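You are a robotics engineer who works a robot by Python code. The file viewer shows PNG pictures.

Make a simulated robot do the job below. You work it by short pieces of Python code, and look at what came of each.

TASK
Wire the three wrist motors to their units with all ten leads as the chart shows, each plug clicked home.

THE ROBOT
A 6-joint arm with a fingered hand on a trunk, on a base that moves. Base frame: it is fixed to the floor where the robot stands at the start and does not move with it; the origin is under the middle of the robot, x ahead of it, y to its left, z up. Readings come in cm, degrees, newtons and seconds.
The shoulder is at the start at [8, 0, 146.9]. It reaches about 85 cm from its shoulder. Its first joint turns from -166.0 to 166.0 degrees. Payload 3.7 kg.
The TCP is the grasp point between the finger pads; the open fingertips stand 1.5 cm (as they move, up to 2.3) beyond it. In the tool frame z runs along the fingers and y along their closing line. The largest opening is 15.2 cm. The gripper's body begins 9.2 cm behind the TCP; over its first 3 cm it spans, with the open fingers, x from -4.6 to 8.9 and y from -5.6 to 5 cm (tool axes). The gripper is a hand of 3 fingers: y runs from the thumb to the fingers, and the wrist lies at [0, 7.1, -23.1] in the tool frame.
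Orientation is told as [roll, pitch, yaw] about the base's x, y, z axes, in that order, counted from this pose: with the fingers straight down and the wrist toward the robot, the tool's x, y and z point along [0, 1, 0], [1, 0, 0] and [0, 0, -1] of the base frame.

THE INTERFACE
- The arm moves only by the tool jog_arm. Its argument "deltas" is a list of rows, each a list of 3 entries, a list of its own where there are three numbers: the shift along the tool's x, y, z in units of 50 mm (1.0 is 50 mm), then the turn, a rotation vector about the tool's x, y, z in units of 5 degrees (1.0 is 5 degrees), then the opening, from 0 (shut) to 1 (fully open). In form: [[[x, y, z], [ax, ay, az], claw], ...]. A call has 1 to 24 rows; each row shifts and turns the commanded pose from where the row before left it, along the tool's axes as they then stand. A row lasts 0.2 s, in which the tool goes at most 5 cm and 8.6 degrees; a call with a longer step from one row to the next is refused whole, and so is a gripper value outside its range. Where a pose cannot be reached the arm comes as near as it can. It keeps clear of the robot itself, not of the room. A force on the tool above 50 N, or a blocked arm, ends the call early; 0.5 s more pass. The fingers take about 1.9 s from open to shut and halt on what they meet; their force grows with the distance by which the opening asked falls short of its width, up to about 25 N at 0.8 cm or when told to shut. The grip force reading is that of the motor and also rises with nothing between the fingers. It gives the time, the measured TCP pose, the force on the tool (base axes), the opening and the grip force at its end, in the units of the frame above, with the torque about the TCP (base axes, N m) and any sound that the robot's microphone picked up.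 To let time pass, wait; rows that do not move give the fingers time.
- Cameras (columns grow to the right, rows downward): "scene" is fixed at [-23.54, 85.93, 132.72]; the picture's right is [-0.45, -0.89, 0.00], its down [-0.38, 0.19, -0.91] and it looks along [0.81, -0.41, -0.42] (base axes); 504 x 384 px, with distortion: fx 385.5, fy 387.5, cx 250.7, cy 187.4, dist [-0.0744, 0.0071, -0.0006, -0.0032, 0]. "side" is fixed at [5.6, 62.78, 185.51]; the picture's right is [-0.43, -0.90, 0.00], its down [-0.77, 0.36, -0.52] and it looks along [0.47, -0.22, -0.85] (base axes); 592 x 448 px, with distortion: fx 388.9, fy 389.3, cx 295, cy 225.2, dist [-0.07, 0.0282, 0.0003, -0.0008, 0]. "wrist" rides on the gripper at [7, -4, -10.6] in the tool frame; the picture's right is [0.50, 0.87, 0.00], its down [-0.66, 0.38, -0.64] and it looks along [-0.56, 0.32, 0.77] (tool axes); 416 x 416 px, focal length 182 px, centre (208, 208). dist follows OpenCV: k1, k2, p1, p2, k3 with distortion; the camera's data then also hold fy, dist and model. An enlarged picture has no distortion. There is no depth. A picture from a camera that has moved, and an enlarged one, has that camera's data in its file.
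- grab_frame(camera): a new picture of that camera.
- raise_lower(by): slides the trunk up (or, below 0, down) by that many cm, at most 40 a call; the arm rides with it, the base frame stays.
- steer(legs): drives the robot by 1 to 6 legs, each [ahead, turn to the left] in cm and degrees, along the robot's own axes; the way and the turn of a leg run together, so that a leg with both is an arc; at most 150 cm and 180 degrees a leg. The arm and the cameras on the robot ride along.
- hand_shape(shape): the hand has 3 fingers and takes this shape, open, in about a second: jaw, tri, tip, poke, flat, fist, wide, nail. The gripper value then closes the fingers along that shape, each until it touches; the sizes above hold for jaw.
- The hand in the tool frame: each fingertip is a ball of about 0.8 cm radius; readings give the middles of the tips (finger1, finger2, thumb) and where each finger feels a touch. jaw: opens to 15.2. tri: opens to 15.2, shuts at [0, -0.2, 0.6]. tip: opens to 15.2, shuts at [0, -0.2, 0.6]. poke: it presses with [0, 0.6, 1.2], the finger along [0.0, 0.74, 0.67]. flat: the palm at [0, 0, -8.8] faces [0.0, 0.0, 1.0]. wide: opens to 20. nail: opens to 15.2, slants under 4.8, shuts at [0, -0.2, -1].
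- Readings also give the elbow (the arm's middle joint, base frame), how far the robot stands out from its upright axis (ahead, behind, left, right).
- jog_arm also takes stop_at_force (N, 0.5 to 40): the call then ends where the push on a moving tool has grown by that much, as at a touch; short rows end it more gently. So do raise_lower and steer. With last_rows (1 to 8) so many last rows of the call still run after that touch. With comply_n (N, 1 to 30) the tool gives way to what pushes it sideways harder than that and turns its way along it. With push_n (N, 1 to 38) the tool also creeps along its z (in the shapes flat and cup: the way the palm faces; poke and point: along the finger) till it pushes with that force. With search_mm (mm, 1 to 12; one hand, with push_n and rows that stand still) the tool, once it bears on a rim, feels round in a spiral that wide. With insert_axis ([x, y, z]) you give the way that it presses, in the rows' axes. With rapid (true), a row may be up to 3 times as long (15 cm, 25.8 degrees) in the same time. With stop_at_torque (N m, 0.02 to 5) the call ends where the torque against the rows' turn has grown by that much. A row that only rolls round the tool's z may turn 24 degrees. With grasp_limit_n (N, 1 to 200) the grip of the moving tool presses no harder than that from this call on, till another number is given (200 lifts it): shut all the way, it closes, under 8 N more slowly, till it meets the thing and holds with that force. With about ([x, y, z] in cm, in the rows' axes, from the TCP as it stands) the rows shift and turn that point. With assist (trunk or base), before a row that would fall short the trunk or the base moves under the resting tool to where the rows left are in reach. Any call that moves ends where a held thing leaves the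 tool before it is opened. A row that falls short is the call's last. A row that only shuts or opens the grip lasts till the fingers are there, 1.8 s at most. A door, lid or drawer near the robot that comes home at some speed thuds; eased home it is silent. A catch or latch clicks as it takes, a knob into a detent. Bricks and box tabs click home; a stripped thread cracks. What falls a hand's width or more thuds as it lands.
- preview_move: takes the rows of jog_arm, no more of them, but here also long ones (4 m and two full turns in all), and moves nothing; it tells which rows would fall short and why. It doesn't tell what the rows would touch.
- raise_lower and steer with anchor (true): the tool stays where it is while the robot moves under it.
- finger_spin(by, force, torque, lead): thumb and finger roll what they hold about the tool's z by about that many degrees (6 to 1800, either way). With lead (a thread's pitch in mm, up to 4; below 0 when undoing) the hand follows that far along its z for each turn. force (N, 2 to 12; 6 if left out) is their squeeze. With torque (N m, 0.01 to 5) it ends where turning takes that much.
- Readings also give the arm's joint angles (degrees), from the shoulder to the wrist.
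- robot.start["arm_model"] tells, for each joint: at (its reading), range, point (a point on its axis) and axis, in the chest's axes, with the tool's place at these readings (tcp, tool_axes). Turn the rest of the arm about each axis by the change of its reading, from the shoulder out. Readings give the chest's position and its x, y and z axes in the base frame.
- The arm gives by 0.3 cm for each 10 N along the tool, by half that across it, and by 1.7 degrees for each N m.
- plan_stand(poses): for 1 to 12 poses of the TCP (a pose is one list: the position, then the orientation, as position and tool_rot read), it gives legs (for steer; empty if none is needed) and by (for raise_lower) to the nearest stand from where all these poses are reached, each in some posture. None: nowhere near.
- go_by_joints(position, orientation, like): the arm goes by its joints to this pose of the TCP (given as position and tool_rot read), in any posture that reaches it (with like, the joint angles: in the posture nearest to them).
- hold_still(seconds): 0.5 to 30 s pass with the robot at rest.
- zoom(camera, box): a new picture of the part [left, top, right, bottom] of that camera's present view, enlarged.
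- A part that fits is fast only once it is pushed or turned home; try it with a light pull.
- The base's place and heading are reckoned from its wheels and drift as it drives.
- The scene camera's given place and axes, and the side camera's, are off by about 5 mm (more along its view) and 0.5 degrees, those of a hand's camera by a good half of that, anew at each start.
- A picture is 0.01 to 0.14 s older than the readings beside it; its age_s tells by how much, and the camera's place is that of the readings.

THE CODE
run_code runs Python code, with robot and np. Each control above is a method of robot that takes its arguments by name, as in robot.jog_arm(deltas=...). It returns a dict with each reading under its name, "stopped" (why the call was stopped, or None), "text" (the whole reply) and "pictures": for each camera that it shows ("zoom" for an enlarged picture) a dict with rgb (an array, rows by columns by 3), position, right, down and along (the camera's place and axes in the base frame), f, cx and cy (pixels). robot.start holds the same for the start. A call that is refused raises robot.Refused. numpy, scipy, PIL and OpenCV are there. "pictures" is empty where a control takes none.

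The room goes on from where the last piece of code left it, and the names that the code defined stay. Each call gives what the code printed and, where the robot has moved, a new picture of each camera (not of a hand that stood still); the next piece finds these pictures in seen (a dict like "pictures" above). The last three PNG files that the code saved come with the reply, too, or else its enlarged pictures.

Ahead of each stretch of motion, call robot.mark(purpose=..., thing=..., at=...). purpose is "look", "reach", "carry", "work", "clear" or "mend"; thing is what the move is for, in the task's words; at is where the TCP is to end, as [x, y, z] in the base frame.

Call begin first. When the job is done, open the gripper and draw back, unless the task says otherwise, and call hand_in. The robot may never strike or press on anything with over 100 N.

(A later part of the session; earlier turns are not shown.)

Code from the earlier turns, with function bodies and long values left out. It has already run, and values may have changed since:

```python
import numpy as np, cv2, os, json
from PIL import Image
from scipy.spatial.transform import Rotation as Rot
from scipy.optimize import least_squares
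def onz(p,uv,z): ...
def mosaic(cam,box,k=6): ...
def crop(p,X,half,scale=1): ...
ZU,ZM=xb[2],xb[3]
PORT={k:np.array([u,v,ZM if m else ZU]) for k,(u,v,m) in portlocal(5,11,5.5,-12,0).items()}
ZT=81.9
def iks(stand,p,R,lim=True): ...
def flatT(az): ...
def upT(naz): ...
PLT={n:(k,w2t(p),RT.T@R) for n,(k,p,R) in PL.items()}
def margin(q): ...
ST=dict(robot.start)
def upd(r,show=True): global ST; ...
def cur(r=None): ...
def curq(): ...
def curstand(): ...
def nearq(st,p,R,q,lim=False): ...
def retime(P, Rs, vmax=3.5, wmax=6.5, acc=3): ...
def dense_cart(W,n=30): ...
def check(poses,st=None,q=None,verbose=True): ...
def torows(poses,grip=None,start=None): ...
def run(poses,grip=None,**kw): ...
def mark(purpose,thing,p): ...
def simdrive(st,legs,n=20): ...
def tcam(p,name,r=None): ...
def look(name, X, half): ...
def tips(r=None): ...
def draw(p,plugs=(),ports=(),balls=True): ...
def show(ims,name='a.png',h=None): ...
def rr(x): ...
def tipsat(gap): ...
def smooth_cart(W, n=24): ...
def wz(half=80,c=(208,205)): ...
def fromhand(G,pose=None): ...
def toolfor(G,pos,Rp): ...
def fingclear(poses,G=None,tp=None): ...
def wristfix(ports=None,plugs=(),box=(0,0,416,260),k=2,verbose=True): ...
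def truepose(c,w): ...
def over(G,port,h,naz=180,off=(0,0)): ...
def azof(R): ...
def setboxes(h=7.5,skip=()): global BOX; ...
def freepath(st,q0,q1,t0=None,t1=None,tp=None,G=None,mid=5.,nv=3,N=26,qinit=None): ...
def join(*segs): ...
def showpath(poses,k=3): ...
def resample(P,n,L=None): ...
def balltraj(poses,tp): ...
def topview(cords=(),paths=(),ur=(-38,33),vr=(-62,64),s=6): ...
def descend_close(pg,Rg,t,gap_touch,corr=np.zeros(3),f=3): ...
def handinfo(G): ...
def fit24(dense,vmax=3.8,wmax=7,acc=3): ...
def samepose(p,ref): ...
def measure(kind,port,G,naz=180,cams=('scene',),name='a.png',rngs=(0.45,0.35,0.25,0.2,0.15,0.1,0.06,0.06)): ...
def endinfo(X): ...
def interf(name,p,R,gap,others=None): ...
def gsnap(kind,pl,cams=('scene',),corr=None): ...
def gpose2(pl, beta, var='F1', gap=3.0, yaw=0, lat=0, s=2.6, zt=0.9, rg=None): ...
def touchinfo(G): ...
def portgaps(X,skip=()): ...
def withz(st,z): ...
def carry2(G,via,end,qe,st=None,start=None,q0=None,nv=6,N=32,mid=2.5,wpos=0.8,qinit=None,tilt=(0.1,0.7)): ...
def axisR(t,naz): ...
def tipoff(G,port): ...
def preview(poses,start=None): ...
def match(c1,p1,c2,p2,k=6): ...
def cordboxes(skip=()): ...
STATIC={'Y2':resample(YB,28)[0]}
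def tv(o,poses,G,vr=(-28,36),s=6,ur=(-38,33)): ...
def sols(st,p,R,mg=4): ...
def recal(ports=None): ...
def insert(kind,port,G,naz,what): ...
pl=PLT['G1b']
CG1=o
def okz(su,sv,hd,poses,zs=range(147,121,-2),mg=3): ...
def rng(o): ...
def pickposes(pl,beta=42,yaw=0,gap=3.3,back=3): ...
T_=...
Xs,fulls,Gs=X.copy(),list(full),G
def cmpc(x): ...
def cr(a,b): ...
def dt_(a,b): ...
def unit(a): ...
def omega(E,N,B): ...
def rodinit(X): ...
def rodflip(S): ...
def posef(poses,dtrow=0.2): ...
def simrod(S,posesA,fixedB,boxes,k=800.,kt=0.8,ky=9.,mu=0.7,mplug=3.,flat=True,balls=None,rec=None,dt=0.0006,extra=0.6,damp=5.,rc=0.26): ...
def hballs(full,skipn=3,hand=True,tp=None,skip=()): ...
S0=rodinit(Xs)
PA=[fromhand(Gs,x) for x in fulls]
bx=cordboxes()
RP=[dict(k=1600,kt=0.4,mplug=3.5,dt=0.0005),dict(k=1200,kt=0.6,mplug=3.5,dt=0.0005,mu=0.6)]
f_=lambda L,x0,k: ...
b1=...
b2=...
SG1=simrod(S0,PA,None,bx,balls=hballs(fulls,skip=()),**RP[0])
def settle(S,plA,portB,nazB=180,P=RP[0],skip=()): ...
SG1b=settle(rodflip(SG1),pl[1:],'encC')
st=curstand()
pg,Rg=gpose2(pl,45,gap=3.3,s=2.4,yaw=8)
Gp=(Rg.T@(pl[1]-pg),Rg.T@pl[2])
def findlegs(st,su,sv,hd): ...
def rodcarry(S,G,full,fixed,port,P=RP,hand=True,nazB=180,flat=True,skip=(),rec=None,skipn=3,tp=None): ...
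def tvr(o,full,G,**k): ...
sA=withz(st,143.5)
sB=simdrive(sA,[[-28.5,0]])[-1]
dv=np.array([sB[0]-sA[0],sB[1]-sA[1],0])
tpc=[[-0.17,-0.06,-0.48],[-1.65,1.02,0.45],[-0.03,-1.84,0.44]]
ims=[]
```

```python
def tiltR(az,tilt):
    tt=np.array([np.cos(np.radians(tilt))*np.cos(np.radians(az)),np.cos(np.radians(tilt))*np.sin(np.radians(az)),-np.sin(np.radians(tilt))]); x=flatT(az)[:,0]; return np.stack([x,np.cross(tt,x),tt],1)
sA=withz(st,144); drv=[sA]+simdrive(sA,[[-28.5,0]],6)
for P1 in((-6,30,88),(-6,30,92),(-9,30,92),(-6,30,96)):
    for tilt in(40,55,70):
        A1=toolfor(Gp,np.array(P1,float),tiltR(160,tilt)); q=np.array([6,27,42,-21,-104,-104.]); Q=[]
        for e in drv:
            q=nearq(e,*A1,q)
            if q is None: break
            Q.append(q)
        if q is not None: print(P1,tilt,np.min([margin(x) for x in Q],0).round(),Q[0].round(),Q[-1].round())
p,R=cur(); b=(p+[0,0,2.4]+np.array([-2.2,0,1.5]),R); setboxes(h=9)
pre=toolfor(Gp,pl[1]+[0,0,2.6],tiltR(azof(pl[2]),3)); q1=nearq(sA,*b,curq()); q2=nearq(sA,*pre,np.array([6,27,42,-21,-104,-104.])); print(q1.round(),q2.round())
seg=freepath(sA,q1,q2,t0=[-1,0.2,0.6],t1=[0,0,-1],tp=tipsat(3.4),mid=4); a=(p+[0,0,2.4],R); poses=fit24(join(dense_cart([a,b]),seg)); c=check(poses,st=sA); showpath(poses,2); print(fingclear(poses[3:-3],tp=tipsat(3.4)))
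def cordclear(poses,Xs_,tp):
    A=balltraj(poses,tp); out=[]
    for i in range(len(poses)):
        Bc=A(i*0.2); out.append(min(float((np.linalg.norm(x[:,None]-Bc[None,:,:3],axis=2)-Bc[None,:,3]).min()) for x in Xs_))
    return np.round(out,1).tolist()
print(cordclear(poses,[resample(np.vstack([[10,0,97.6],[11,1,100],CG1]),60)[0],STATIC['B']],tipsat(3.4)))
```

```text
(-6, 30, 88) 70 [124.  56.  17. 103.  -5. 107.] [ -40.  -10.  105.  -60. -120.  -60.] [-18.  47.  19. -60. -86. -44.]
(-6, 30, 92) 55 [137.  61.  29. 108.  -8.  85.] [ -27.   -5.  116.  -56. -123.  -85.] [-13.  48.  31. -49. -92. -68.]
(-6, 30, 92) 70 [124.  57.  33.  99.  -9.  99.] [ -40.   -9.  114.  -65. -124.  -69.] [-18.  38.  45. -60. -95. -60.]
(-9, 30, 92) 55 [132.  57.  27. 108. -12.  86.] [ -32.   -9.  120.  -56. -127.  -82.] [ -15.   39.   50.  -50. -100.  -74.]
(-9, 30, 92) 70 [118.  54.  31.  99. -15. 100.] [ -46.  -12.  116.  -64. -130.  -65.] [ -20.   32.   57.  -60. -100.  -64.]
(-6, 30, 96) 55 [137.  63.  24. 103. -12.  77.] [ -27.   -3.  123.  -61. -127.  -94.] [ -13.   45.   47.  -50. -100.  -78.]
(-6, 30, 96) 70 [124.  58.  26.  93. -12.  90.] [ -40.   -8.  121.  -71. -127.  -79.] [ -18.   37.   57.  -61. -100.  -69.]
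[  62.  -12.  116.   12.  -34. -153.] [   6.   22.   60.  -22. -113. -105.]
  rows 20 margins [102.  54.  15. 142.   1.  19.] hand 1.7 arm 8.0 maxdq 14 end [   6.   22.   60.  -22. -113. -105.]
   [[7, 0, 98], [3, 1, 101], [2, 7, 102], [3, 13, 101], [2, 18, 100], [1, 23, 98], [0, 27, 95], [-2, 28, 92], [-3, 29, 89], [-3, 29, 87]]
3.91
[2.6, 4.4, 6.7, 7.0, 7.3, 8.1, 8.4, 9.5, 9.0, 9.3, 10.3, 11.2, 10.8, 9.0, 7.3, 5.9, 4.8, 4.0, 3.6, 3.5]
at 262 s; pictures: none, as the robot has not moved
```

```python
sA=withz(st,146)
for P1 in((2,32,96),(2,32,104),(6,33,98),(6,33,106),(8,28,106),(10,34,104),(2,38,104)):
    s=''
    for tilt in(20,45,70,90):
        for az in(160,185):
            A1=toolfor(Gp,np.array(P1,float),tiltR(az,tilt)); q=nearq(sA,*A1,np.array([6,10,90,-40,-104,-104.]))
            if q is not None and margin(q).min()>1 and q[1]>-19: s+=' t%d a%d %s'%(tilt,az,q.round().astype(int).tolist())
    print(P1,s.replace(', ',','))
```

```text
(2, 32, 96)  t45 a185 [-16,6,110,-47,-106,-116] t70 a185 [-28,-10,118,-61,-94,-90] t90 a185 [-40,-18,112,-77,-92,-61]
(2, 32, 104)  t70 a185 [-28,-4,132,-63,-103,-107] t90 a185 [-40,-16,128,-78,-96,-78]
(6, 33, 98)  t20 a185 [-7,29,77,-38,-113,-128] t45 a185 [-13,13,105,-47,-106,-119] t70 a160 [-25,8,103,-67,-114,-82] t70 a185 [-23,-3,116,-59,-92,-96] t90 a160 [-35,3,96,-79,-113,-61] t90 a185 [-33,-12,112,-76,-86,-68]
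(6, 33, 106)  t70 a185 [-23,3,129,-61,-101,-112] t90 a185 [-33,-10,128,-75,-91,-85]
(8, 28, 106)  t45 a185 [-5,19,116,-47,-112,-136] t70 a160 [-16,11,118,-71,-113,-103] t70 a185 [-12,1,131,-54,-95,-117] t90 a160 [-27,2,116,-83,-107,-81] t90 a185 [-19,-13,131,-69,-79,-88]
(10, 34, 104)  t45 a185 [-12,23,103,-48,-110,-126] t70 a185 [-19,7,118,-59,-96,-108] t90 a160 [-31,10,101,-83,-111,-74] t90 a185 [-27,-5,118,-73,-85,-82]
(2, 38, 104)  t70 a185 [-36,3,124,-67,-108,-103] t90 a185 [-47,-7,121,-81,-103,-78]
at 262 s; pictures: none, as the robot has not moved
```

```python
sA=withz(st,st[3]+3.8); A1=toolfor(Gp,np.array([4,32,105.]),tiltR(185,82)); print(sols(sA,*A1,mg=0),sols(sA,pg,Rg,mg=0))
D=carry2(Gp,[(-4,30,88),(0,31,98)],A1,[-25,-8,125,-70,-95,-85],st=sA,start=(pg,Rg),q0=np.array([6,27,42,-21,-104,-104.]),tilt=(0.05,0.9)); p1=fit24(D); check(p1,st=sA,q=np.array([6,27,42,-21,-104,-104.]))
ride=[(A1[0]+dv*s,A1[1]) for s in np.linspace(0,1,16)[1:]]; end=over(Gp,'rollE',2.6,180); p2=retime(*smooth_cart([ride[-1],toolfor(Gp,np.array([-21,14,100.]),upT(180)),end]),vmax=3.5)
full=[(pg,Rg)]+p1+ride+p2+[over(Gp,'rollE',h,180) for h in(1.5,0.7,0)]; rec=[]
o=rodcarry(SG1b,Gp,full,'encC','rollE',rec=rec,tp=tpc); print([x['X'][::6].round().astype(int).tolist() for x in o])
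p,R=cur(); a=(p+[-0.3,0,3.8],R); b=(a[0]+[-2,0,1.2],R)
pre=toolfor(Gp,pl[1]+[0,0,2.6],tiltR(azof(pl[2]),0)); q1=nearq(sA,*b,curq()); q2=nearq(sA,*pre,np.array([6,27,42,-21,-104,-104.]))
seg=freepath(sA,q1,q2,t0=[-1,0.5,0.4],t1=[0,0,-1],tp=tipsat(3.4),mid=4); poses=fit24(join(dense_cart([a,b]),seg)); c=check(poses,st=sA); showpath(poses,2); print(fingclear(poses[1:-3],tp=tipsat(3.4)))
```

```text
[array([-30.67089482,  -8.59484599, 132.43803451, -69.88599188,
       -95.58610886, -95.70403539])] [array([   6.98563104,   29.7495545 ,   34.78317853,  -19.52644413,
        -99.41795414, -101.47501888])]
  rows 18 margins [133.  57.  15.  94.   5.  47.] hand 2.0 arm 12.3 maxdq 8 end [-31.  -9. 132. -70. -96. -96.]
   gaps [{}, {}] 
[[[-18, 11, 90], [-15, 11, 98], [-7, 13, 99], [-1, 16, 94], [5, 20, 89], [7, 17, 95], [8, 10, 101], [10, 2, 101], [10, 0, 93]], [[-18, 11, 90], [-15, 11, 98], [-7, 13, 99], [-1, 17, 94], [4, 21, 88], [7, 17, 94], [9, 11, 100], [10, 2, 101], [10, 0, 93]]]
  rows 20 margins [102.  53.  15. 143.   4.  20.] hand 2.5 arm 9.3 maxdq 13 end [   7.   25.   49.  -20. -109. -105.]
   [[7, 0, 100], [3, 3, 102], [3, 8, 102], [3, 14, 101], [3, 19, 99], [2, 24, 97], [0, 27, 94], [-1, 28, 92], [-2, 29, 89], [-3, 28, 87]]
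1.7
at 262 s; pictures: none, as the robot has not moved
```

```python
p,R=cur(); mark('clear','green plug in encoder unit port C',p+[-0.6,0,4])
r=run([(p+[0,0,0.1],R),(p+[-0.2,0,0.15],R),(p+[-0.7,0,0.3],R)],grip=3.4/15.2); r=upd(robot.raise_lower(by=3.7))
st=curstand(); a=cur(); b=(a[0]+[-1.6,0,1.0],a[1]); q1=nearq(st,*b,curq()); q2=nearq(st,*pre,np.array([6,27,42,-21,-104,-104.]))
seg=freepath(st,q1,q2,t0=[-1,0.5,0.4],t1=[0,0,-1],tp=tipsat(3.4),mid=4); poses=fit24(join(dense_cart([a,b]),seg)); c=check(poses)
if c['m']>1 and preview(poses):
    mark('reach','second plug of the green ROLL lead',pre[0]); r=run(poses)
    c_,wc=wristfix(ports=[],plugs=[pl],box=(130,100,290,260),k=3); corr=truepose(c_,wc)[0]-cur()[0]; print(corr.round(2))
    w=wz(75); sc=crop(look('scene',pl[1],8),pl[1]+[1,0,0],130,2); show([draw(w,[pl],[],True),draw(sc,[pl],[],True)],h=480)
```

```text
t=262.8 tcp [ 7.74 -0.28 95.33] F [ 0.2 -0.4 -0.6] gap 3.37 ff 0.2 q [  59  -10  113    7  -32 -149] zc 141.66 | joints allow a turn about the tool's z of: [120.0, 0.0]
   left [-0.08  0.16  0.21] 0.69
t=263.9 tcp [ 7.8  -0.11 98.92] F [ 0.5 -0.6 -0.8] gap 3.46 ff 0.0 q [  59  -10  113    7  -32 -149] zc 145.39 | 
  rows 19 margins [103.  53.  15. 143.   4.  21.] hand 2.6 arm 9.5 maxdq 13 end [   7.   25.   49.  -20. -109. -105.]
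   preview: every row is in reach
t=268.1 tcp [-2.93 28.57 86.84] F [-0.6 -0.1 -1.1] gap 3.49 ff 0.0 q [   7   25   51  -20 -110 -105] zc 145.38 | joints allow a turn about the tool's z of: [20.0, -70.0]
   left [ 0.19 -0.08 -0.17] 0.14
cam fix [ 0.11 -0.04 -0.01 -0.05  0.68 -0.15] res 0.003 n 53
[ 0.01 -0.04  0.02]
at 268 s; pictures: scene, wrist, side, a.png
```

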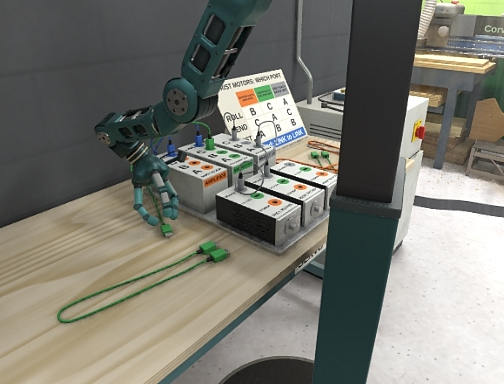

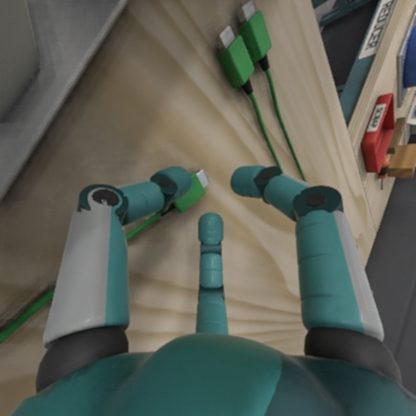

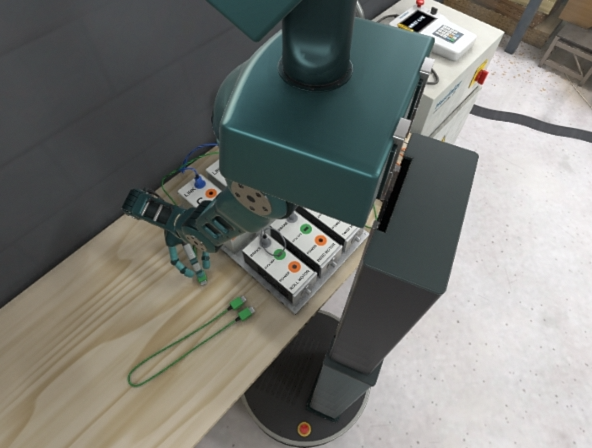

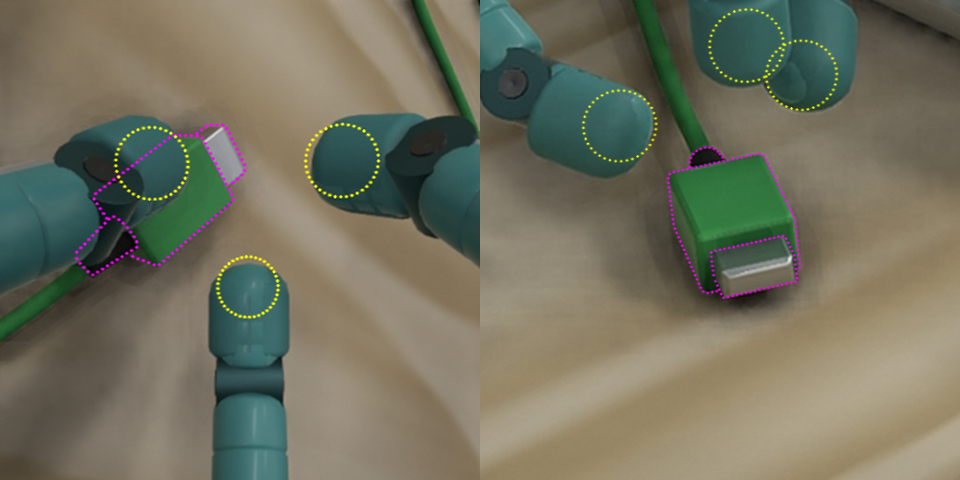

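```python
def grab_rect(pl,pg,Rg,corr,gap=3.4):
    corr=np.r_[corr[:2],0]; r=descend_close(pg,Rg,pl[2][:,2],3.0,corr=corr); h=tips()[1:,2].mean()-ZT; print('   tips over table %.2f'%h)
    if h>1.05: print('NOT DOWN'); return None
    p,R=cur(); r=run([(p+[0,0,-0.03],R),(p+[0,0,-0.14],R),(p+[0,0,-0.22],R),(p+[0,0,-0.22],R)],grip=np.array([3.0,2.6,0,0])/15.2,grasp_limit_n=200); print(r['fingertips'])
    G,V=gsnap(pl[0],pl,corr=corr); touchinfo(G); return G
pg,Rg=gpose2(pl,43,gap=3.4,s=2.35,yaw=5); print(sols(curstand(),pg+[0,0,-0.4],Rg,mg=0),interf('x',pg,Rg,3.4))
mark('reach','second plug of the green ROLL lead',pg); G=grab_rect(pl,pg,Rg,corr)
```

```text
[] {'G1b': [0.17, 0.88]}
t=270.5 tcp [-2.66 28.49 84.16] F [0.7 1.  1.6] gap 3.36 ff 0.1 q [   9   33   28  -18  -97 -100] zc 145.38 | touch: [-, -, [-0.55, -2.65, 1.52]] ; joints allow a turn about the tool's z of: [0.0, -70.0] ; stopped in row 9: the force on the tool changed by as much as was asked; the commanded pose now lies on the row's line, as far along as the tool got
   left [-0.09  0.06 -0.48] 0.24
   below plan [ 0.09 -0.06  0.05]
   tips over table 0.94
t=271.8 tcp [-2.63 28.41 84.04] F [0.1 0.4 1.3] gap 2.71 ff 17.2 q [   8   33   26  -18  -96 -100] zc 145.38 | touch: [[-0.25, -0.35, 0.39], [-1.38, 0.45, 0.44], [-0.34, -1.55, 0.38]] ; joints allow a turn about the tool's z of: [0.0, -70.0]
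   left [-0.03  0.09 -0.1 ] 0.19
[[0.0, -0.01, -0.52], [-1.67, 1.06, 0.37], [-0.04, -2.01, 0.54]]
  fit moved [-0.07 -0.08 -0.19] [1.7 0.7 0.5] res 0.009
  tips in plug frame [[0.15, 1.72, -2.48], [-1.62, 0.47, -2.27], [1.85, 0.22, -2.5]] beta 42
  touches in plug frame [[0.34, 0.82, -2.06], [-0.95, 0.38, -2.31], [1.29, 0.31, -2.6]]
at 272 s; pictures: scene, wrist, side, a.png
```

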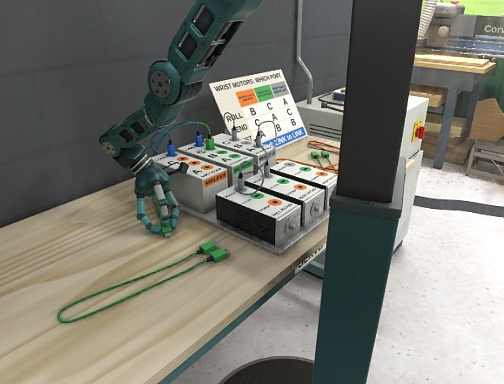

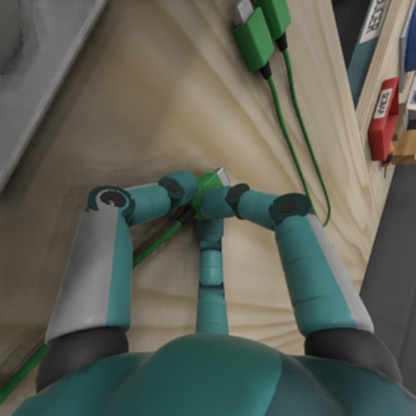

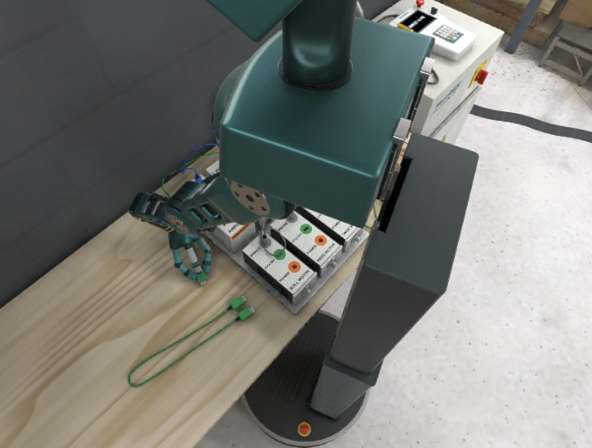

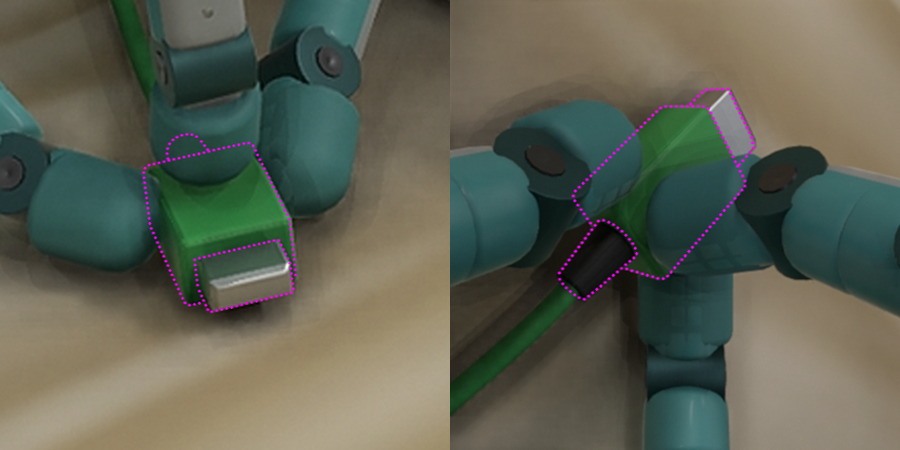

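```python
PLT.pop('G1b'); A1=toolfor(G,np.array([4,32,105.]),tiltR(185,82))
D=carry2(G,[(-4,30,88),(0,31,98)],A1,[-25,-8,125,-70,-95,-85],tilt=(0.05,0.9)); p1=fit24(D); c=check(p1)
if c['m']>1 and preview(p1):
    mark('carry','green ROLL lead plug to ROLL motor ENCODER port',over(G,'rollE',2.6,180)[0]); r=run(p1); print(r['fingertips'])
    SC=tcam(mosaic('scene',[90,60,260,230],k=4),'scene'); SD=tcam(mosaic('side',[120,110,280,300],k=4),'side'); show([SC['rgb'],SD['rgb']],h=600)
```

```text
rows 19 margins [137.  59.  12. 100.   5.  44.] hand 1.6 arm 11.1 maxdq 9 end [ -27.   -7.  135.  -64.  -97. -100.]
   preview: every row is in reach
t=276.2 tcp [  2.94  31.78 107.13] F [ 0.1 -0.9 -0.3] gap 2.54 ff 23.5 q [-27  -7 134 -64 -98 -99] zc 145.38 | touch: [[-0.3, -0.47, 0.47], [-1.39, 0.55, 0.43], [-0.28, -1.49, 0.45]] ; joints allow a turn about the tool's z of: [20.0, -70.0]
   left [ 0.01 -0.05  0.13] 0.6
[[-0.03, 0.05, -0.45], [-1.77, 0.97, 0.48], [-0.01, -1.93, 0.47]]
at 276 s; pictures: scene, wrist, side, a.png
```

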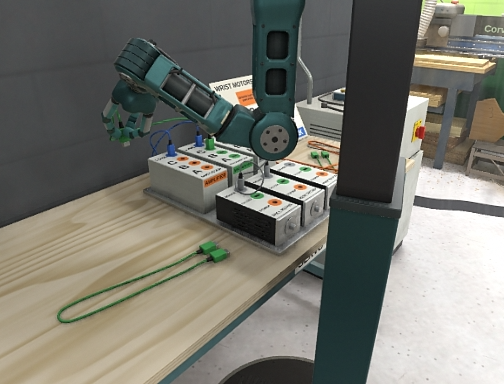

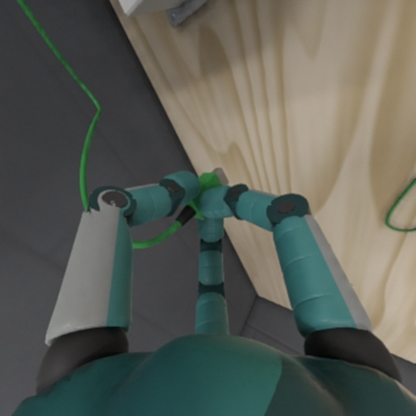

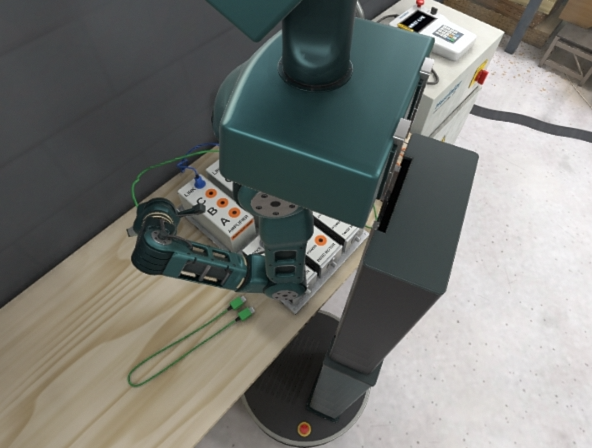

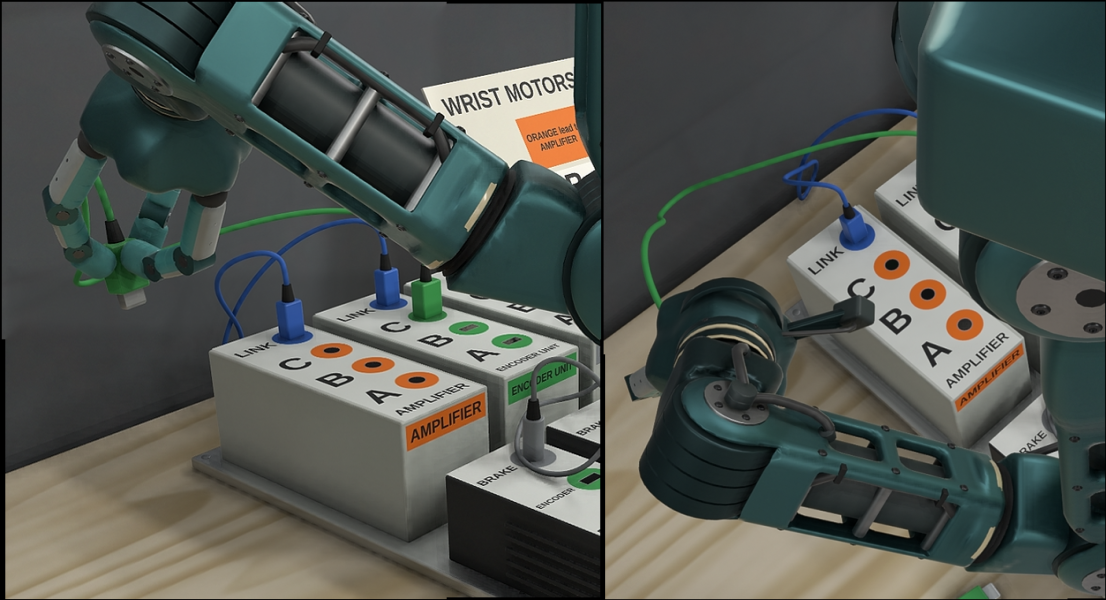

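```python
r=upd(robot.steer(legs=[[-28.5,0]])); print(np.round(curstand(),1),r['fingertips'])
wc=recal()
SC=tcam(mosaic('scene',[130,90,330,250],k=4),'scene'); show([SC['rgb'],draw(wc,[],list(PORT),False)],h=560)
```

```text
t=278.9 tcp [-23.74  22.62 107.08] F [-0.3  0.3  0.4] gap 2.54 ff 23.3 q [-27  -7 134 -64 -98 -99] zc 145.36 | touch: [[-0.35, -0.57, 0.44], [-1.36, 0.53, 0.52], [-0.25, -1.52, 0.45]]
[-63.3  10.2  18.  145.1] [[-0.03, 0.05, -0.45], [-1.77, 0.97, 0.48], [-0.01, -1.93, 0.47]]
cam fix [ 0.05  0.15 -0.03  0.01  0.03  0.03] res 0.001 n 29
   shift [ 0.04  0.16 -0.04]
cam fix [-0.04  0.01  0.02 -0.   -0.   -0.  ] res 0.002 n 29
   left [-0.04  0.01  0.02] [-63.2  10.3  18.  145.1]
at 279 s; pictures: scene, wrist, side, a.png
```

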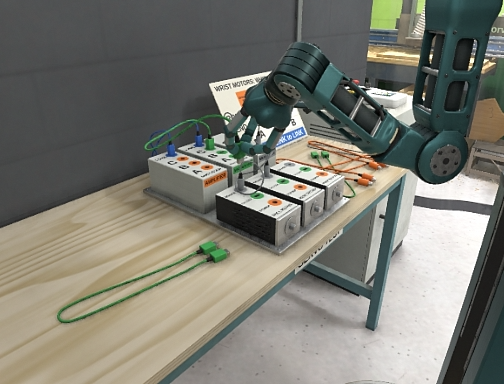

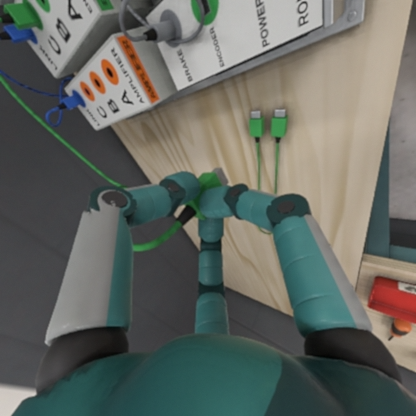

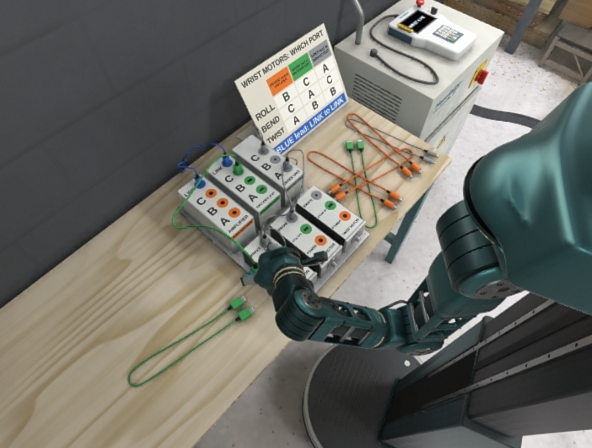

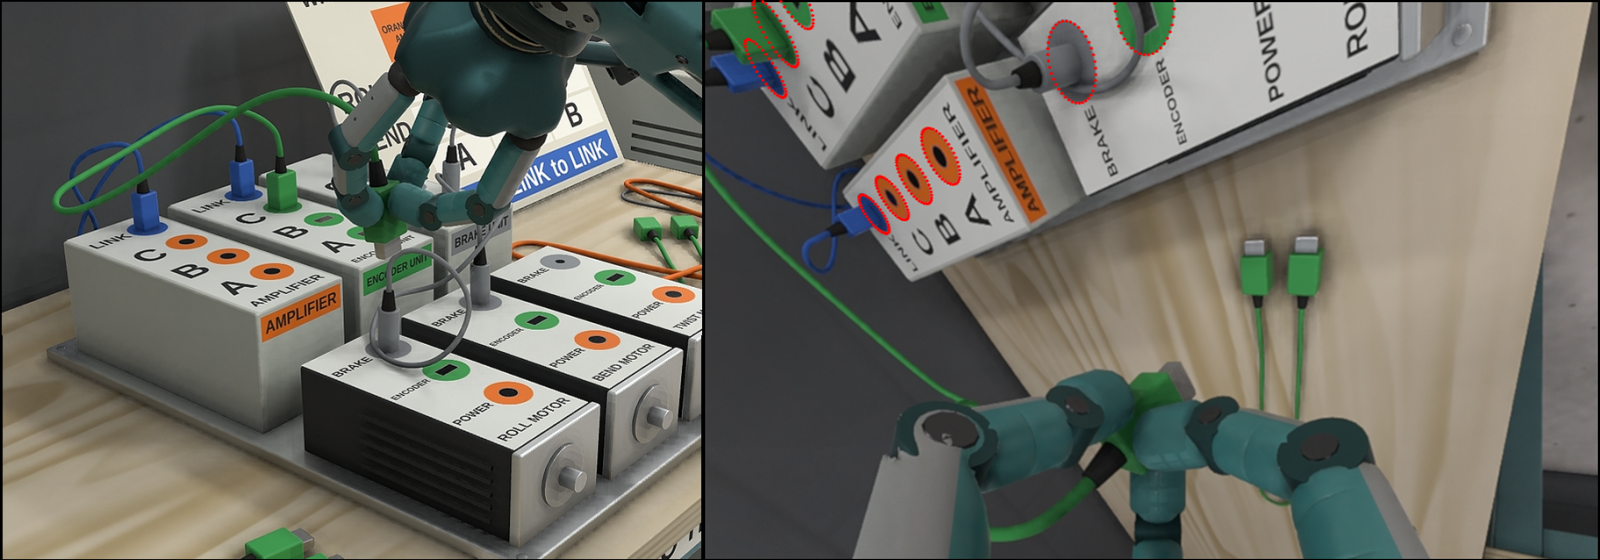

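```python
SDR=tcam(mosaic('side',[295,100,450,240]),'side'); SCR=tcam(mosaic('scene',[280,130,400,205]),'scene')
SD=tcam(mosaic('side',[225,130,345,280]),'side'); SC=tcam(mosaic('scene',[205,110,310,215]),'scene'); WR=samepose(tcam(mosaic('wrist',[90,0,240,70],k=4),'wrist'),wc)
print(SD['rgb'].shape,SC['rgb'].shape,WR['rgb'].shape)
Image.fromarray(SC['rgb']).save('a.png'); Image.fromarray(SD['rgb']).save('b.png'); Image.fromarray(WR['rgb']).save('c.png')
```

```text
(904, 720, 3) (628, 630, 3) (416, 600, 3)
at 279 s; pictures: a.png, b.png, c.png
```

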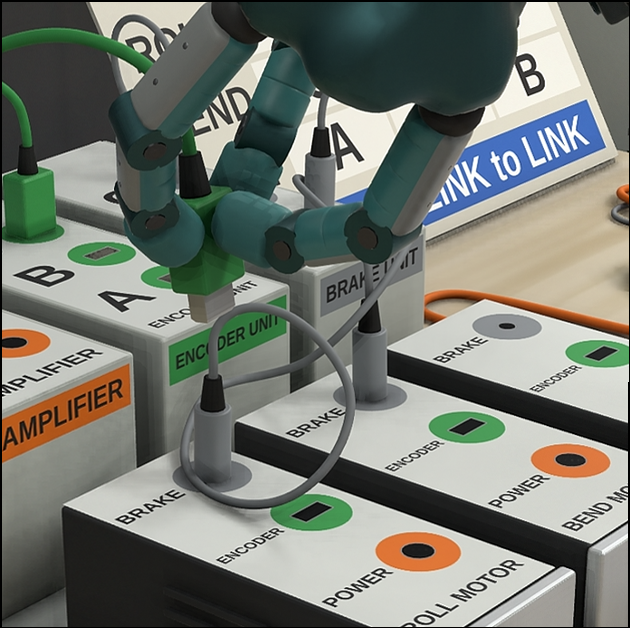

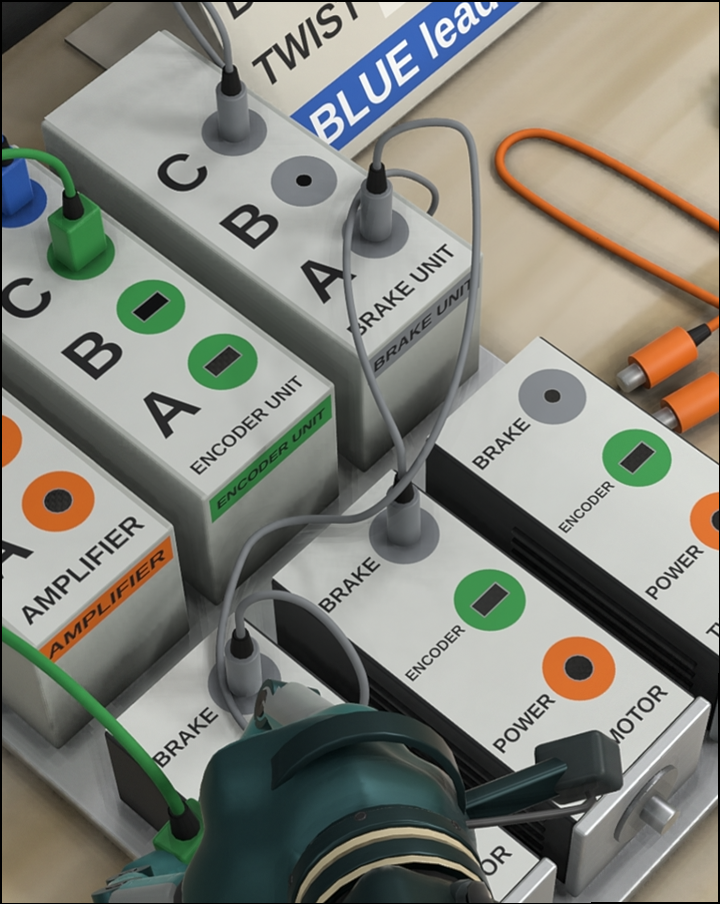

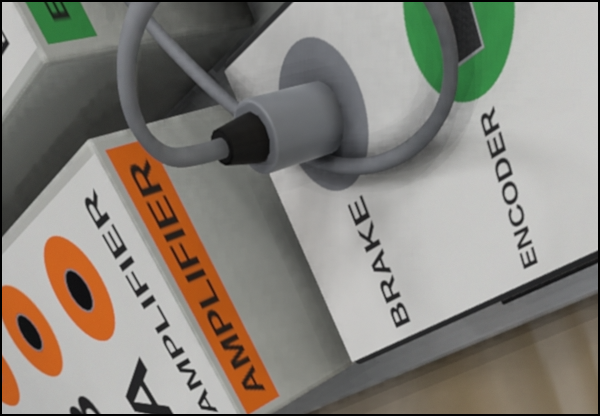

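```python
o1=match(SC,[(186,445),(192,475),(215,497),(255,505),(300,490),(335,455),(350,410)],WR,[(315,155),(345,165),(380,167),(412,152),(438,118),(450,70),(440,10)],k=2); print(o1.round(1).tolist())
o2=match(SC,[(212,375),(214,345),(225,318),(255,308),(300,322),(335,360),(350,410),(345,440)],SD,[(240,632),(242,610),(255,597),(280,595),(315,607),(345,635),(363,675),(365,700)],k=1); print(o2.round(1).tolist())
o3=match(SC,[(186,445),(190,415),(215,388),(260,374),(305,360),(340,335),(372,298),(400,258),(415,225)],SD,[(235,720),(222,670),(228,600),(250,545),(285,523),(350,518),(395,497),(430,440),(460,370),(475,280)],k=1); print(o3.round(1).tolist())
```

```text
[[-11.3, 11.6, 90.1], [-11.9, 12.0, 90.1], [-12.5, 12.4, 90.1], [-13.3, 12.7, 90.1], [-14.0, 12.9, 90.1], [-14.7, 12.9, 90.2], [-15.4, 12.9, 90.3], [-16.2, 12.7, 90.5], [-16.8, 12.5, 90.7], [-17.5, 12.3, 91.2], [-17.9, 11.9, 91.5], [-18.1, 11.6, 91.8], [-18.5, 11.3, 92.4]]
[[-12.1, 10.9, 94.6], [-12.2, 10.6, 96.6], [-12.8, 9.9, 97.4], [-14.0, 9.1, 97.4], [-15.2, 8.6, 96.8], [-16.5, 8.5, 95.9], [-17.6, 8.8, 94.8], [-18.3, 9.4, 93.8]]
[[-14.9, 14.6, 95.0], [-12.1, 12.2, 93.5], [-9.0, 8.8, 91.4], [-7.3, 5.6, 90.8], [-8.5, 3.3, 91.1], [-11.3, 1.8, 92.9], [-12.4, 0.0, 95.3], [-11.6, -3.0, 96.1], [-9.7, -6.6, 95.9], [-6.1, -11.5, 93.7]]
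at 279 s; pictures: none, as the robot has not moved
```

```python
Y1pts=np.vstack([[(-12,11,94.6)],o2[1:],o1[::-1][:-1],[(-10.6,11.3,90.2),(-9,8.8,90.8),(-8,5.6,90.8),(-9,3,91.3),(-11,1.2,93),(-11.5,-1.5,95.3),(-9.7,-6,96.3),(-6,-12,97),(-2.5,-14.5,99),(0,-13,100),(0,-11,97.6)]])
STATIC['Y1']=resample(Y1pts,46)[0]; naz=180; setboxes(h=8)
end=over(G,'rollE',2.2,naz,off=(-4,0)); qe=sols(curstand(),*end,mg=0)[0]; print(qe.round())
D=carry2(G,[(-23,16,101),(-22,12,96)],end,qe,tilt=(0.0,0.6)); poses=fit24(D,vmax=3.2); c=check(poses); showpath(poses,2); print(cordclear(poses,[STATIC['Y1']],ST['fingertips']))
print([q.round() for h in(1.4,0) for q in sols(curstand(),*over(G,'rollE',h,naz),mg=0)])
if c['m']>1 and preview(poses+[over(G,'rollE',1.4,naz),over(G,'rollE',-0.5,naz)]):
    r=run(poses); wc=recal(); G,V=measure('green','rollE',G,naz,cams=('scene','side')); handinfo(G)
```

```text
Traceback (most recent call last):
  File "code201", line 4, in <module>
    end=over(G,'rollE',2.2,naz,off=(-4,0)); qe=sols(curstand(),*end,mg=0)[0]; print(qe.round())
                                               ~~~~~~~~~~~~~~~~~~~~~~~~~~^^^
IndexError: list index out of range
at 279 s; pictures: none, as the robot has not moved
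```

```python
st=curstand()
for z in(st[3],141,137,133):
  for off in(-4,-3,-2,0):
    print(round(z),off,[q.round().astype(int).tolist() for q in iks(withz(st,z),*over(G,'rollE',1.5,naz,off=(off,0))) if abs(q[0])<120])
for d in(-3,-5):
  e=simdrive(st,[[d,0]])[-1]
  for z in(st[3],137):
    for off in(-4,0): print('drive',d,round(z),off,[q.round().astype(int).tolist() for q in iks(withz(e,z),*over(G,'rollE',1.5,naz,off=(off,0))) if abs(q[0])<120])
```

```text
145 -4 [[-1, -24, 111, -69, -57, -66]]
145 -3 [[0, -22, 110, -69, -56, -67]]
145 -2 [[1, -20, 109, -68, -56, -68]]
145 0 [[3, -17, 107, -67, -54, -70], [3, -17, 107, 113, 54, 110]]
141 -4 [[-1, -24, 121, -64, -61, -75]]
141 -3 [[0, -23, 120, -64, -60, -76]]
141 -2 [[1, -21, 119, -63, -59, -77]]
141 0 [[3, -18, 116, -62, -58, -79]]
137 -4 [[-1, -24, 129, -60, -65, -84]]
137 -3 [[0, -22, 128, -60, -64, -85]]
137 -2 [[1, -20, 127, -59, -64, -86]]
137 0 [[3, -17, 125, -57, -63, -88]]
133 -4 [[-1, -22, 137, -57, -70, -93]]
133 -3 [[0, -20, 136, -56, -69, -94]]
133 -2 [[1, -19, 135, -55, -69, -95]]
133 0 [[3, -15, 132, -54, -68, -97]]
drive -3 145 -4 [[-1, -19, 108, -68, -58, -68]]
drive -3 145 0 [[3, -12, 103, -67, -55, -71]]
drive -3 137 -4 [[-1, -18, 126, -60, -65, -86]]
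drive -3 137 0 [[3, -12, 120, -57, -64, -89]]
drive -5 145 -4 [[-1, -15, 106, -68, -58, -68]]
drive -5 145 0 [[2, -9, 100, -66, -55, -71]]
drive -5 137 -4 [[-1, -15, 123, -59, -66, -87]]
drive -5 137 0 [[2, -8, 117, -57, -64, -89]]
at 279 s; pictures: none, as the robot has not moved
```

```python
for off in(-4,-3.3,-2.8,-2.4):
    end=over(G,'rollE',2.2,naz,off=(off,0)); t_=robot.preview_move(deltas=torows([toolfor(G,np.array([-20.5,13,99.]),upT(180)),end,over(G,'rollE',1.4,naz,off=(off,0)),over(G,'rollE',-0.5,naz)]))['text']; print(off,t_.split('\nfingertips')[0][:260])
```

```text
-4 would fall short: row 2, 3 (row 2: the arm would meet the robot's body; short by 5.1 cm and 0.0 degrees; another posture of the arm reaches the last pose; with assist the robot looks for a place from which the rows are in reach)
-3.3 every row is in reach
-2.8 every row is in reach
-2.4 every row is in reach
at 279 s; pictures: scene, wrist, side
```

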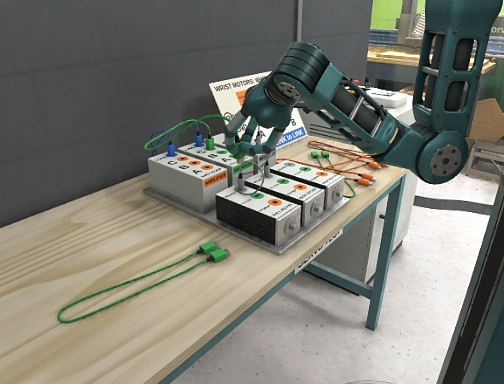

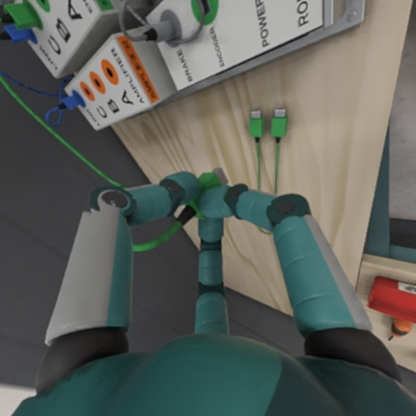

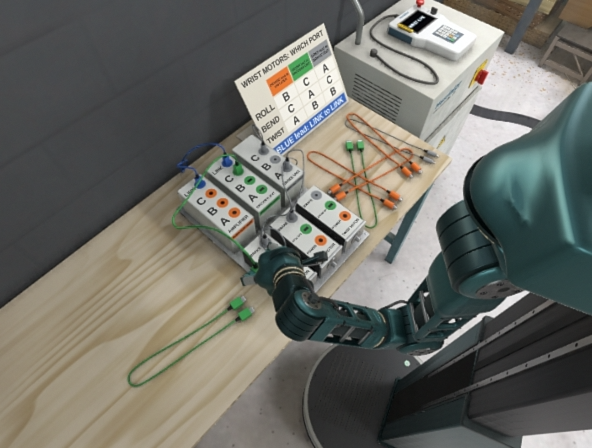

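```python
end=over(G,'rollE',2.2,naz,off=(-3.0,0))
poses=retime(*smooth_cart([cur(),toolfor(G,np.array([-21.2,16,101.]),tiltR(182,87)),toolfor(G,np.array([-20.6,11.6,96.]),upT(180)),end]),vmax=3,acc=3); c=check(poses); print(c['Q'][:,1].round(),cordclear(poses,[STATIC['Y1']],ST['fingertips']))
if c['m']>1 and preview(poses+[over(G,'rollE',1.4,naz,off=(-2.8,0)),over(G,'rollE',1.4,naz),over(G,'rollE',-0.5,naz)]):
    r=run(poses); wc=recal(); G,V=measure('green','rollE',G,naz,cams=('scene',)); handinfo(G)
```

```text
rows 9 margins [138.  44.  13.  96.  19.  74.] hand 8.0 arm 16.1 maxdq 7 end [  0. -22. 112. -68. -57. -68.]
[ -8. -11. -15. -18. -20. -22. -22. -22. -22.] [16.9, 15.4, 13.1, 10.8, 8.7, 6.7, 4.8, 3.6, 3.2]
   preview: every row is in reach
t=281.3 tcp [-21.94  10.93  94.07] F [ 0.4 -0.1 -0.4] gap 2.54 ff 25.2 q [  0 -22 112 -68 -57 -69] zc 145.36 | touch: [[-0.23, -0.43, 0.47], [-1.4, 0.51, 0.54], [-0.31, -1.47, 0.44]] ; joints allow a turn about the tool's z of: [260.0, 0.0]
   left [ 0.06 -0.1   0.1 ] 0.41
cam fix [ 0.16 -0.18 -0.01  0.2  -0.2   0.24] res 0.005 n 244
   shift [ 0.15 -0.12  0.05]
cam fix [-0.02 -0.03 -0.03  0.19 -0.23  0.01] res 0.004 n 239
   left [ 0.   -0.01  0.03] [-63.1  10.   18.2 145.1]
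cam fix [-0.02 -0.03 -0.03  0.19 -0.23  0.02] res 0.004 n 238
  fit moved [ 0.06  0.28 -0.02] [-0.   1.8 -0.1] res 0.007
  true-reading [ 0.   -0.01  0.03] plug-port [-3.19 -0.08  2.16] tilt/yaw [-1.4  0.1  0.2]
  tips in plug frame [[0.21, 1.31, -2.19], [-1.6, 0.02, -2.27], [1.77, 0.12, -2.38]] beta 41
at 282 s; pictures: scene, wrist, side, a.png
```

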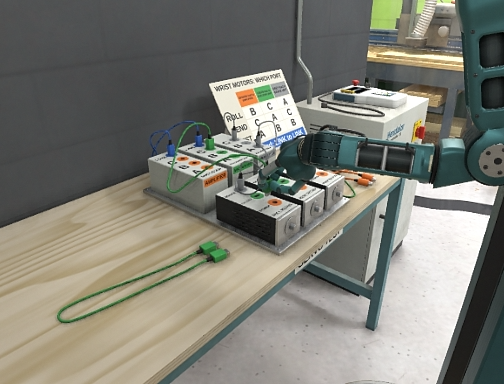

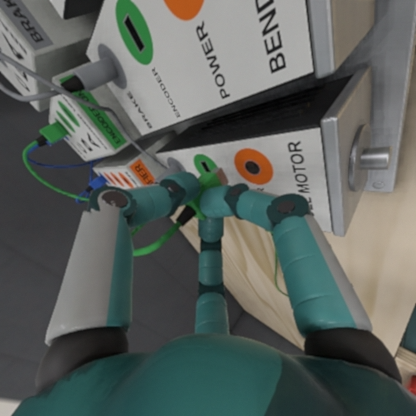

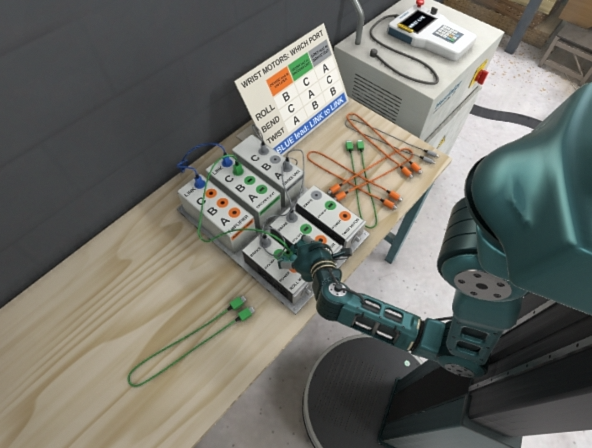

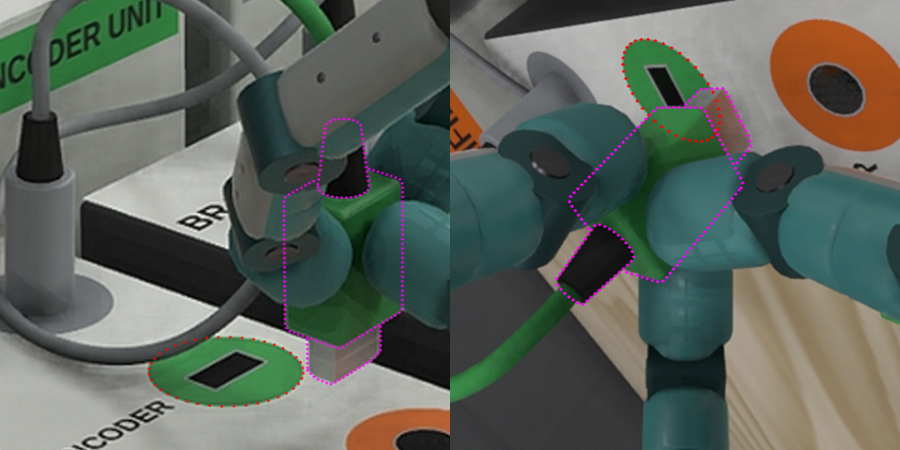

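```python
poses=[over(G,'rollE',h,naz,off=(x,0)) for x,h in((-3.0,1.7),(-2.5,1.42),(-1.6,1.4),(-0.7,1.4),(0.1,1.4),(0.35,1.4),(0,1.42))]
r=run(poses,stop_at_force=3); G,V=measure('green','rollE',G,naz,cams=('scene',)); handinfo(G); print(tipoff(G,'rollE').round(2))
a=np.array(Image.open('a.png')); v=crop(look('scene',PORT['rollE']+[2,0,2],7),PORT['rollE']+[2,0,2.5],150,1.5); show([a,v['rgb']],h=450)
```

```text
t=284.3 tcp [-18.63  10.66  93.6 ] F [ 0.4  0.4 -0.2] gap 2.54 ff 25.2 q [  4 -17 107 -65 -54 -70] zc 145.36 | touch: [[-0.11, -0.53, 0.62], [-1.47, 0.38, 0.51], [-0.3, -1.48, 0.45]] ; joints allow a turn about the tool's z of: [300.0, -50.0]
   left [ 0.02  0.18 -0.27] 0.2
cam fix [-0.05 -0.03 -0.09  0.24 -0.22 -0.04] res 0.006 n 271
  fit moved [-0.13  0.07  0.18] [-1.   0.4 -0.7] res 0.009
  true-reading [-0.03 -0.01 -0.02] plug-port [-0.12 -0.06  1.49] tilt/yaw [-0.2  0.8  0.5]
  tips in plug frame [[0.33, 1.28, -2.33], [-1.46, -0.05, -2.47], [1.91, 0.09, -2.57]] beta 42
[-0.13 -0.06  0.34]
at 284 s; pictures: scene, wrist, side, a.png
```

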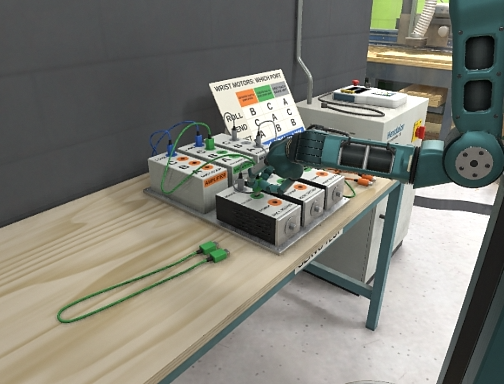

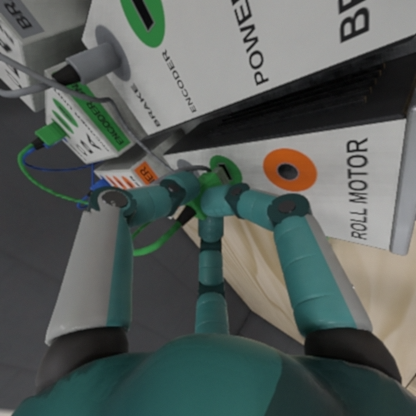

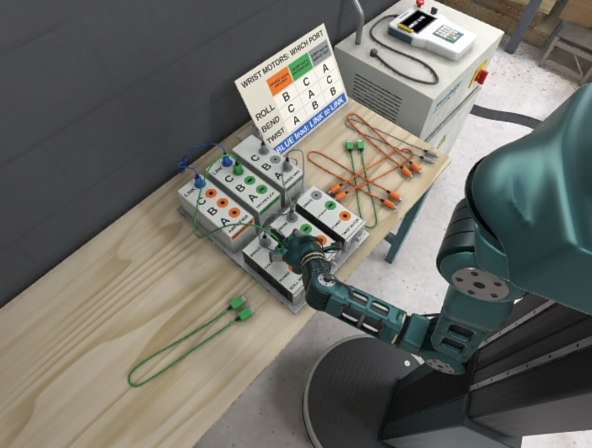

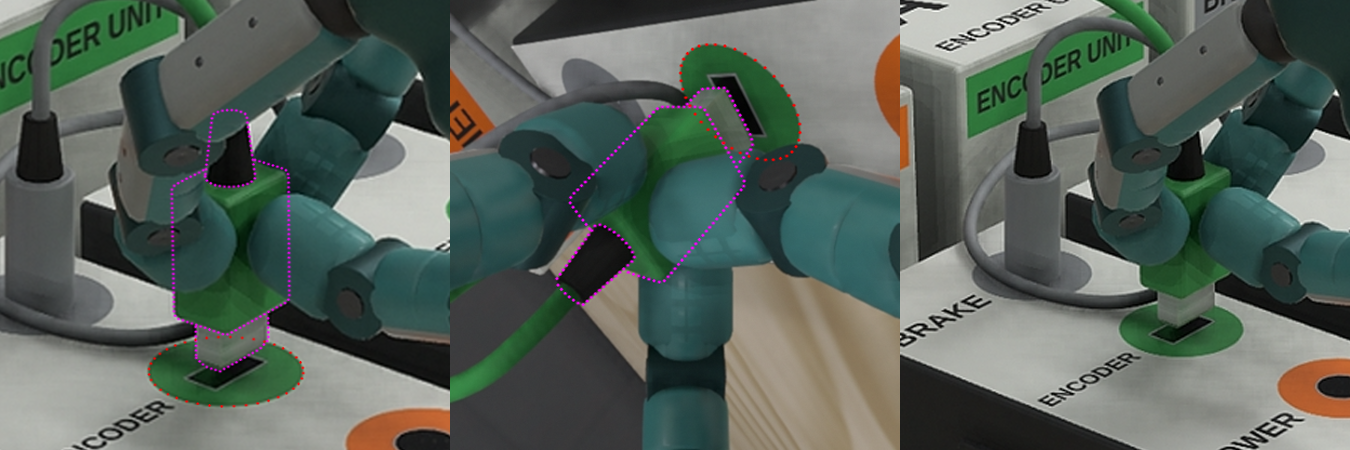

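```python
s=V['scene']; ks=s['rgb'].shape[0]/450; w=V['wrist']; kw=w['rgb'].shape[0]/450
for uv in[(50,335),(100,342),(150,337),(193,328)]: print(uv,[(onz(s,np.array(uv)*ks,ZM+z)-PORT['rollE']).round(1).tolist() for z in(0.25,0.6,1.0,1.4)])
for uv in[(560,100),(600,89),(640,90),(685,101)]: print(uv,[(onz(w,(np.array(uv)-[450,0])*kw,ZM+z)-PORT['rollE']).round(1).tolist() for z in(0.25,1.0,2.0,3.0)])
w2=wz(35,(195,180)); show([w2['rgb'],crop(look('scene',PORT['rollE']+[1,0,1],4),PORT['rollE']+[1.5,0,1],75,3)['rgb']],h=520)
```

```text
(50, 335) [[3.8, 1.5, 0.2], [3.4, 2.0, 0.6], [2.8, 2.6, 1.0], [2.3, 3.2, 1.4]]
(100, 342) [[2.7, 1.1, 0.2], [2.3, 1.6, 0.6], [1.7, 2.2, 1.0], [1.2, 2.8, 1.4]]
(150, 337) [[2.0, 0.2, 0.2], [1.6, 0.7, 0.6], [1.1, 1.3, 1.0], [0.5, 1.9, 1.4]]
(193, 328) [[1.6, -0.8, 0.2], [1.1, -0.3, 0.6], [0.6, 0.4, 1.0], [0.1, 1.0, 1.4]]
(560, 100) [[7.3, -0.4, 0.2], [5.7, -1.0, 1.0], [3.7, -1.7, 2.0], [1.6, -2.5, 3.0]]
(600, 89) [[4.7, -0.8, 0.2], [3.4, -1.3, 1.0], [1.6, -2.0, 2.0], [-0.1, -2.7, 3.0]]
(640, 90) [[3.0, -0.7, 0.2], [1.8, -1.2, 1.0], [0.2, -1.9, 2.0], [-1.4, -2.6, 3.0]]
(685, 101) [[1.4, -0.3, 0.2], [0.4, -0.9, 1.0], [-1.0, -1.6, 2.0], [-2.4, -2.4, 3.0]]
at 284 s; pictures: a.png
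```

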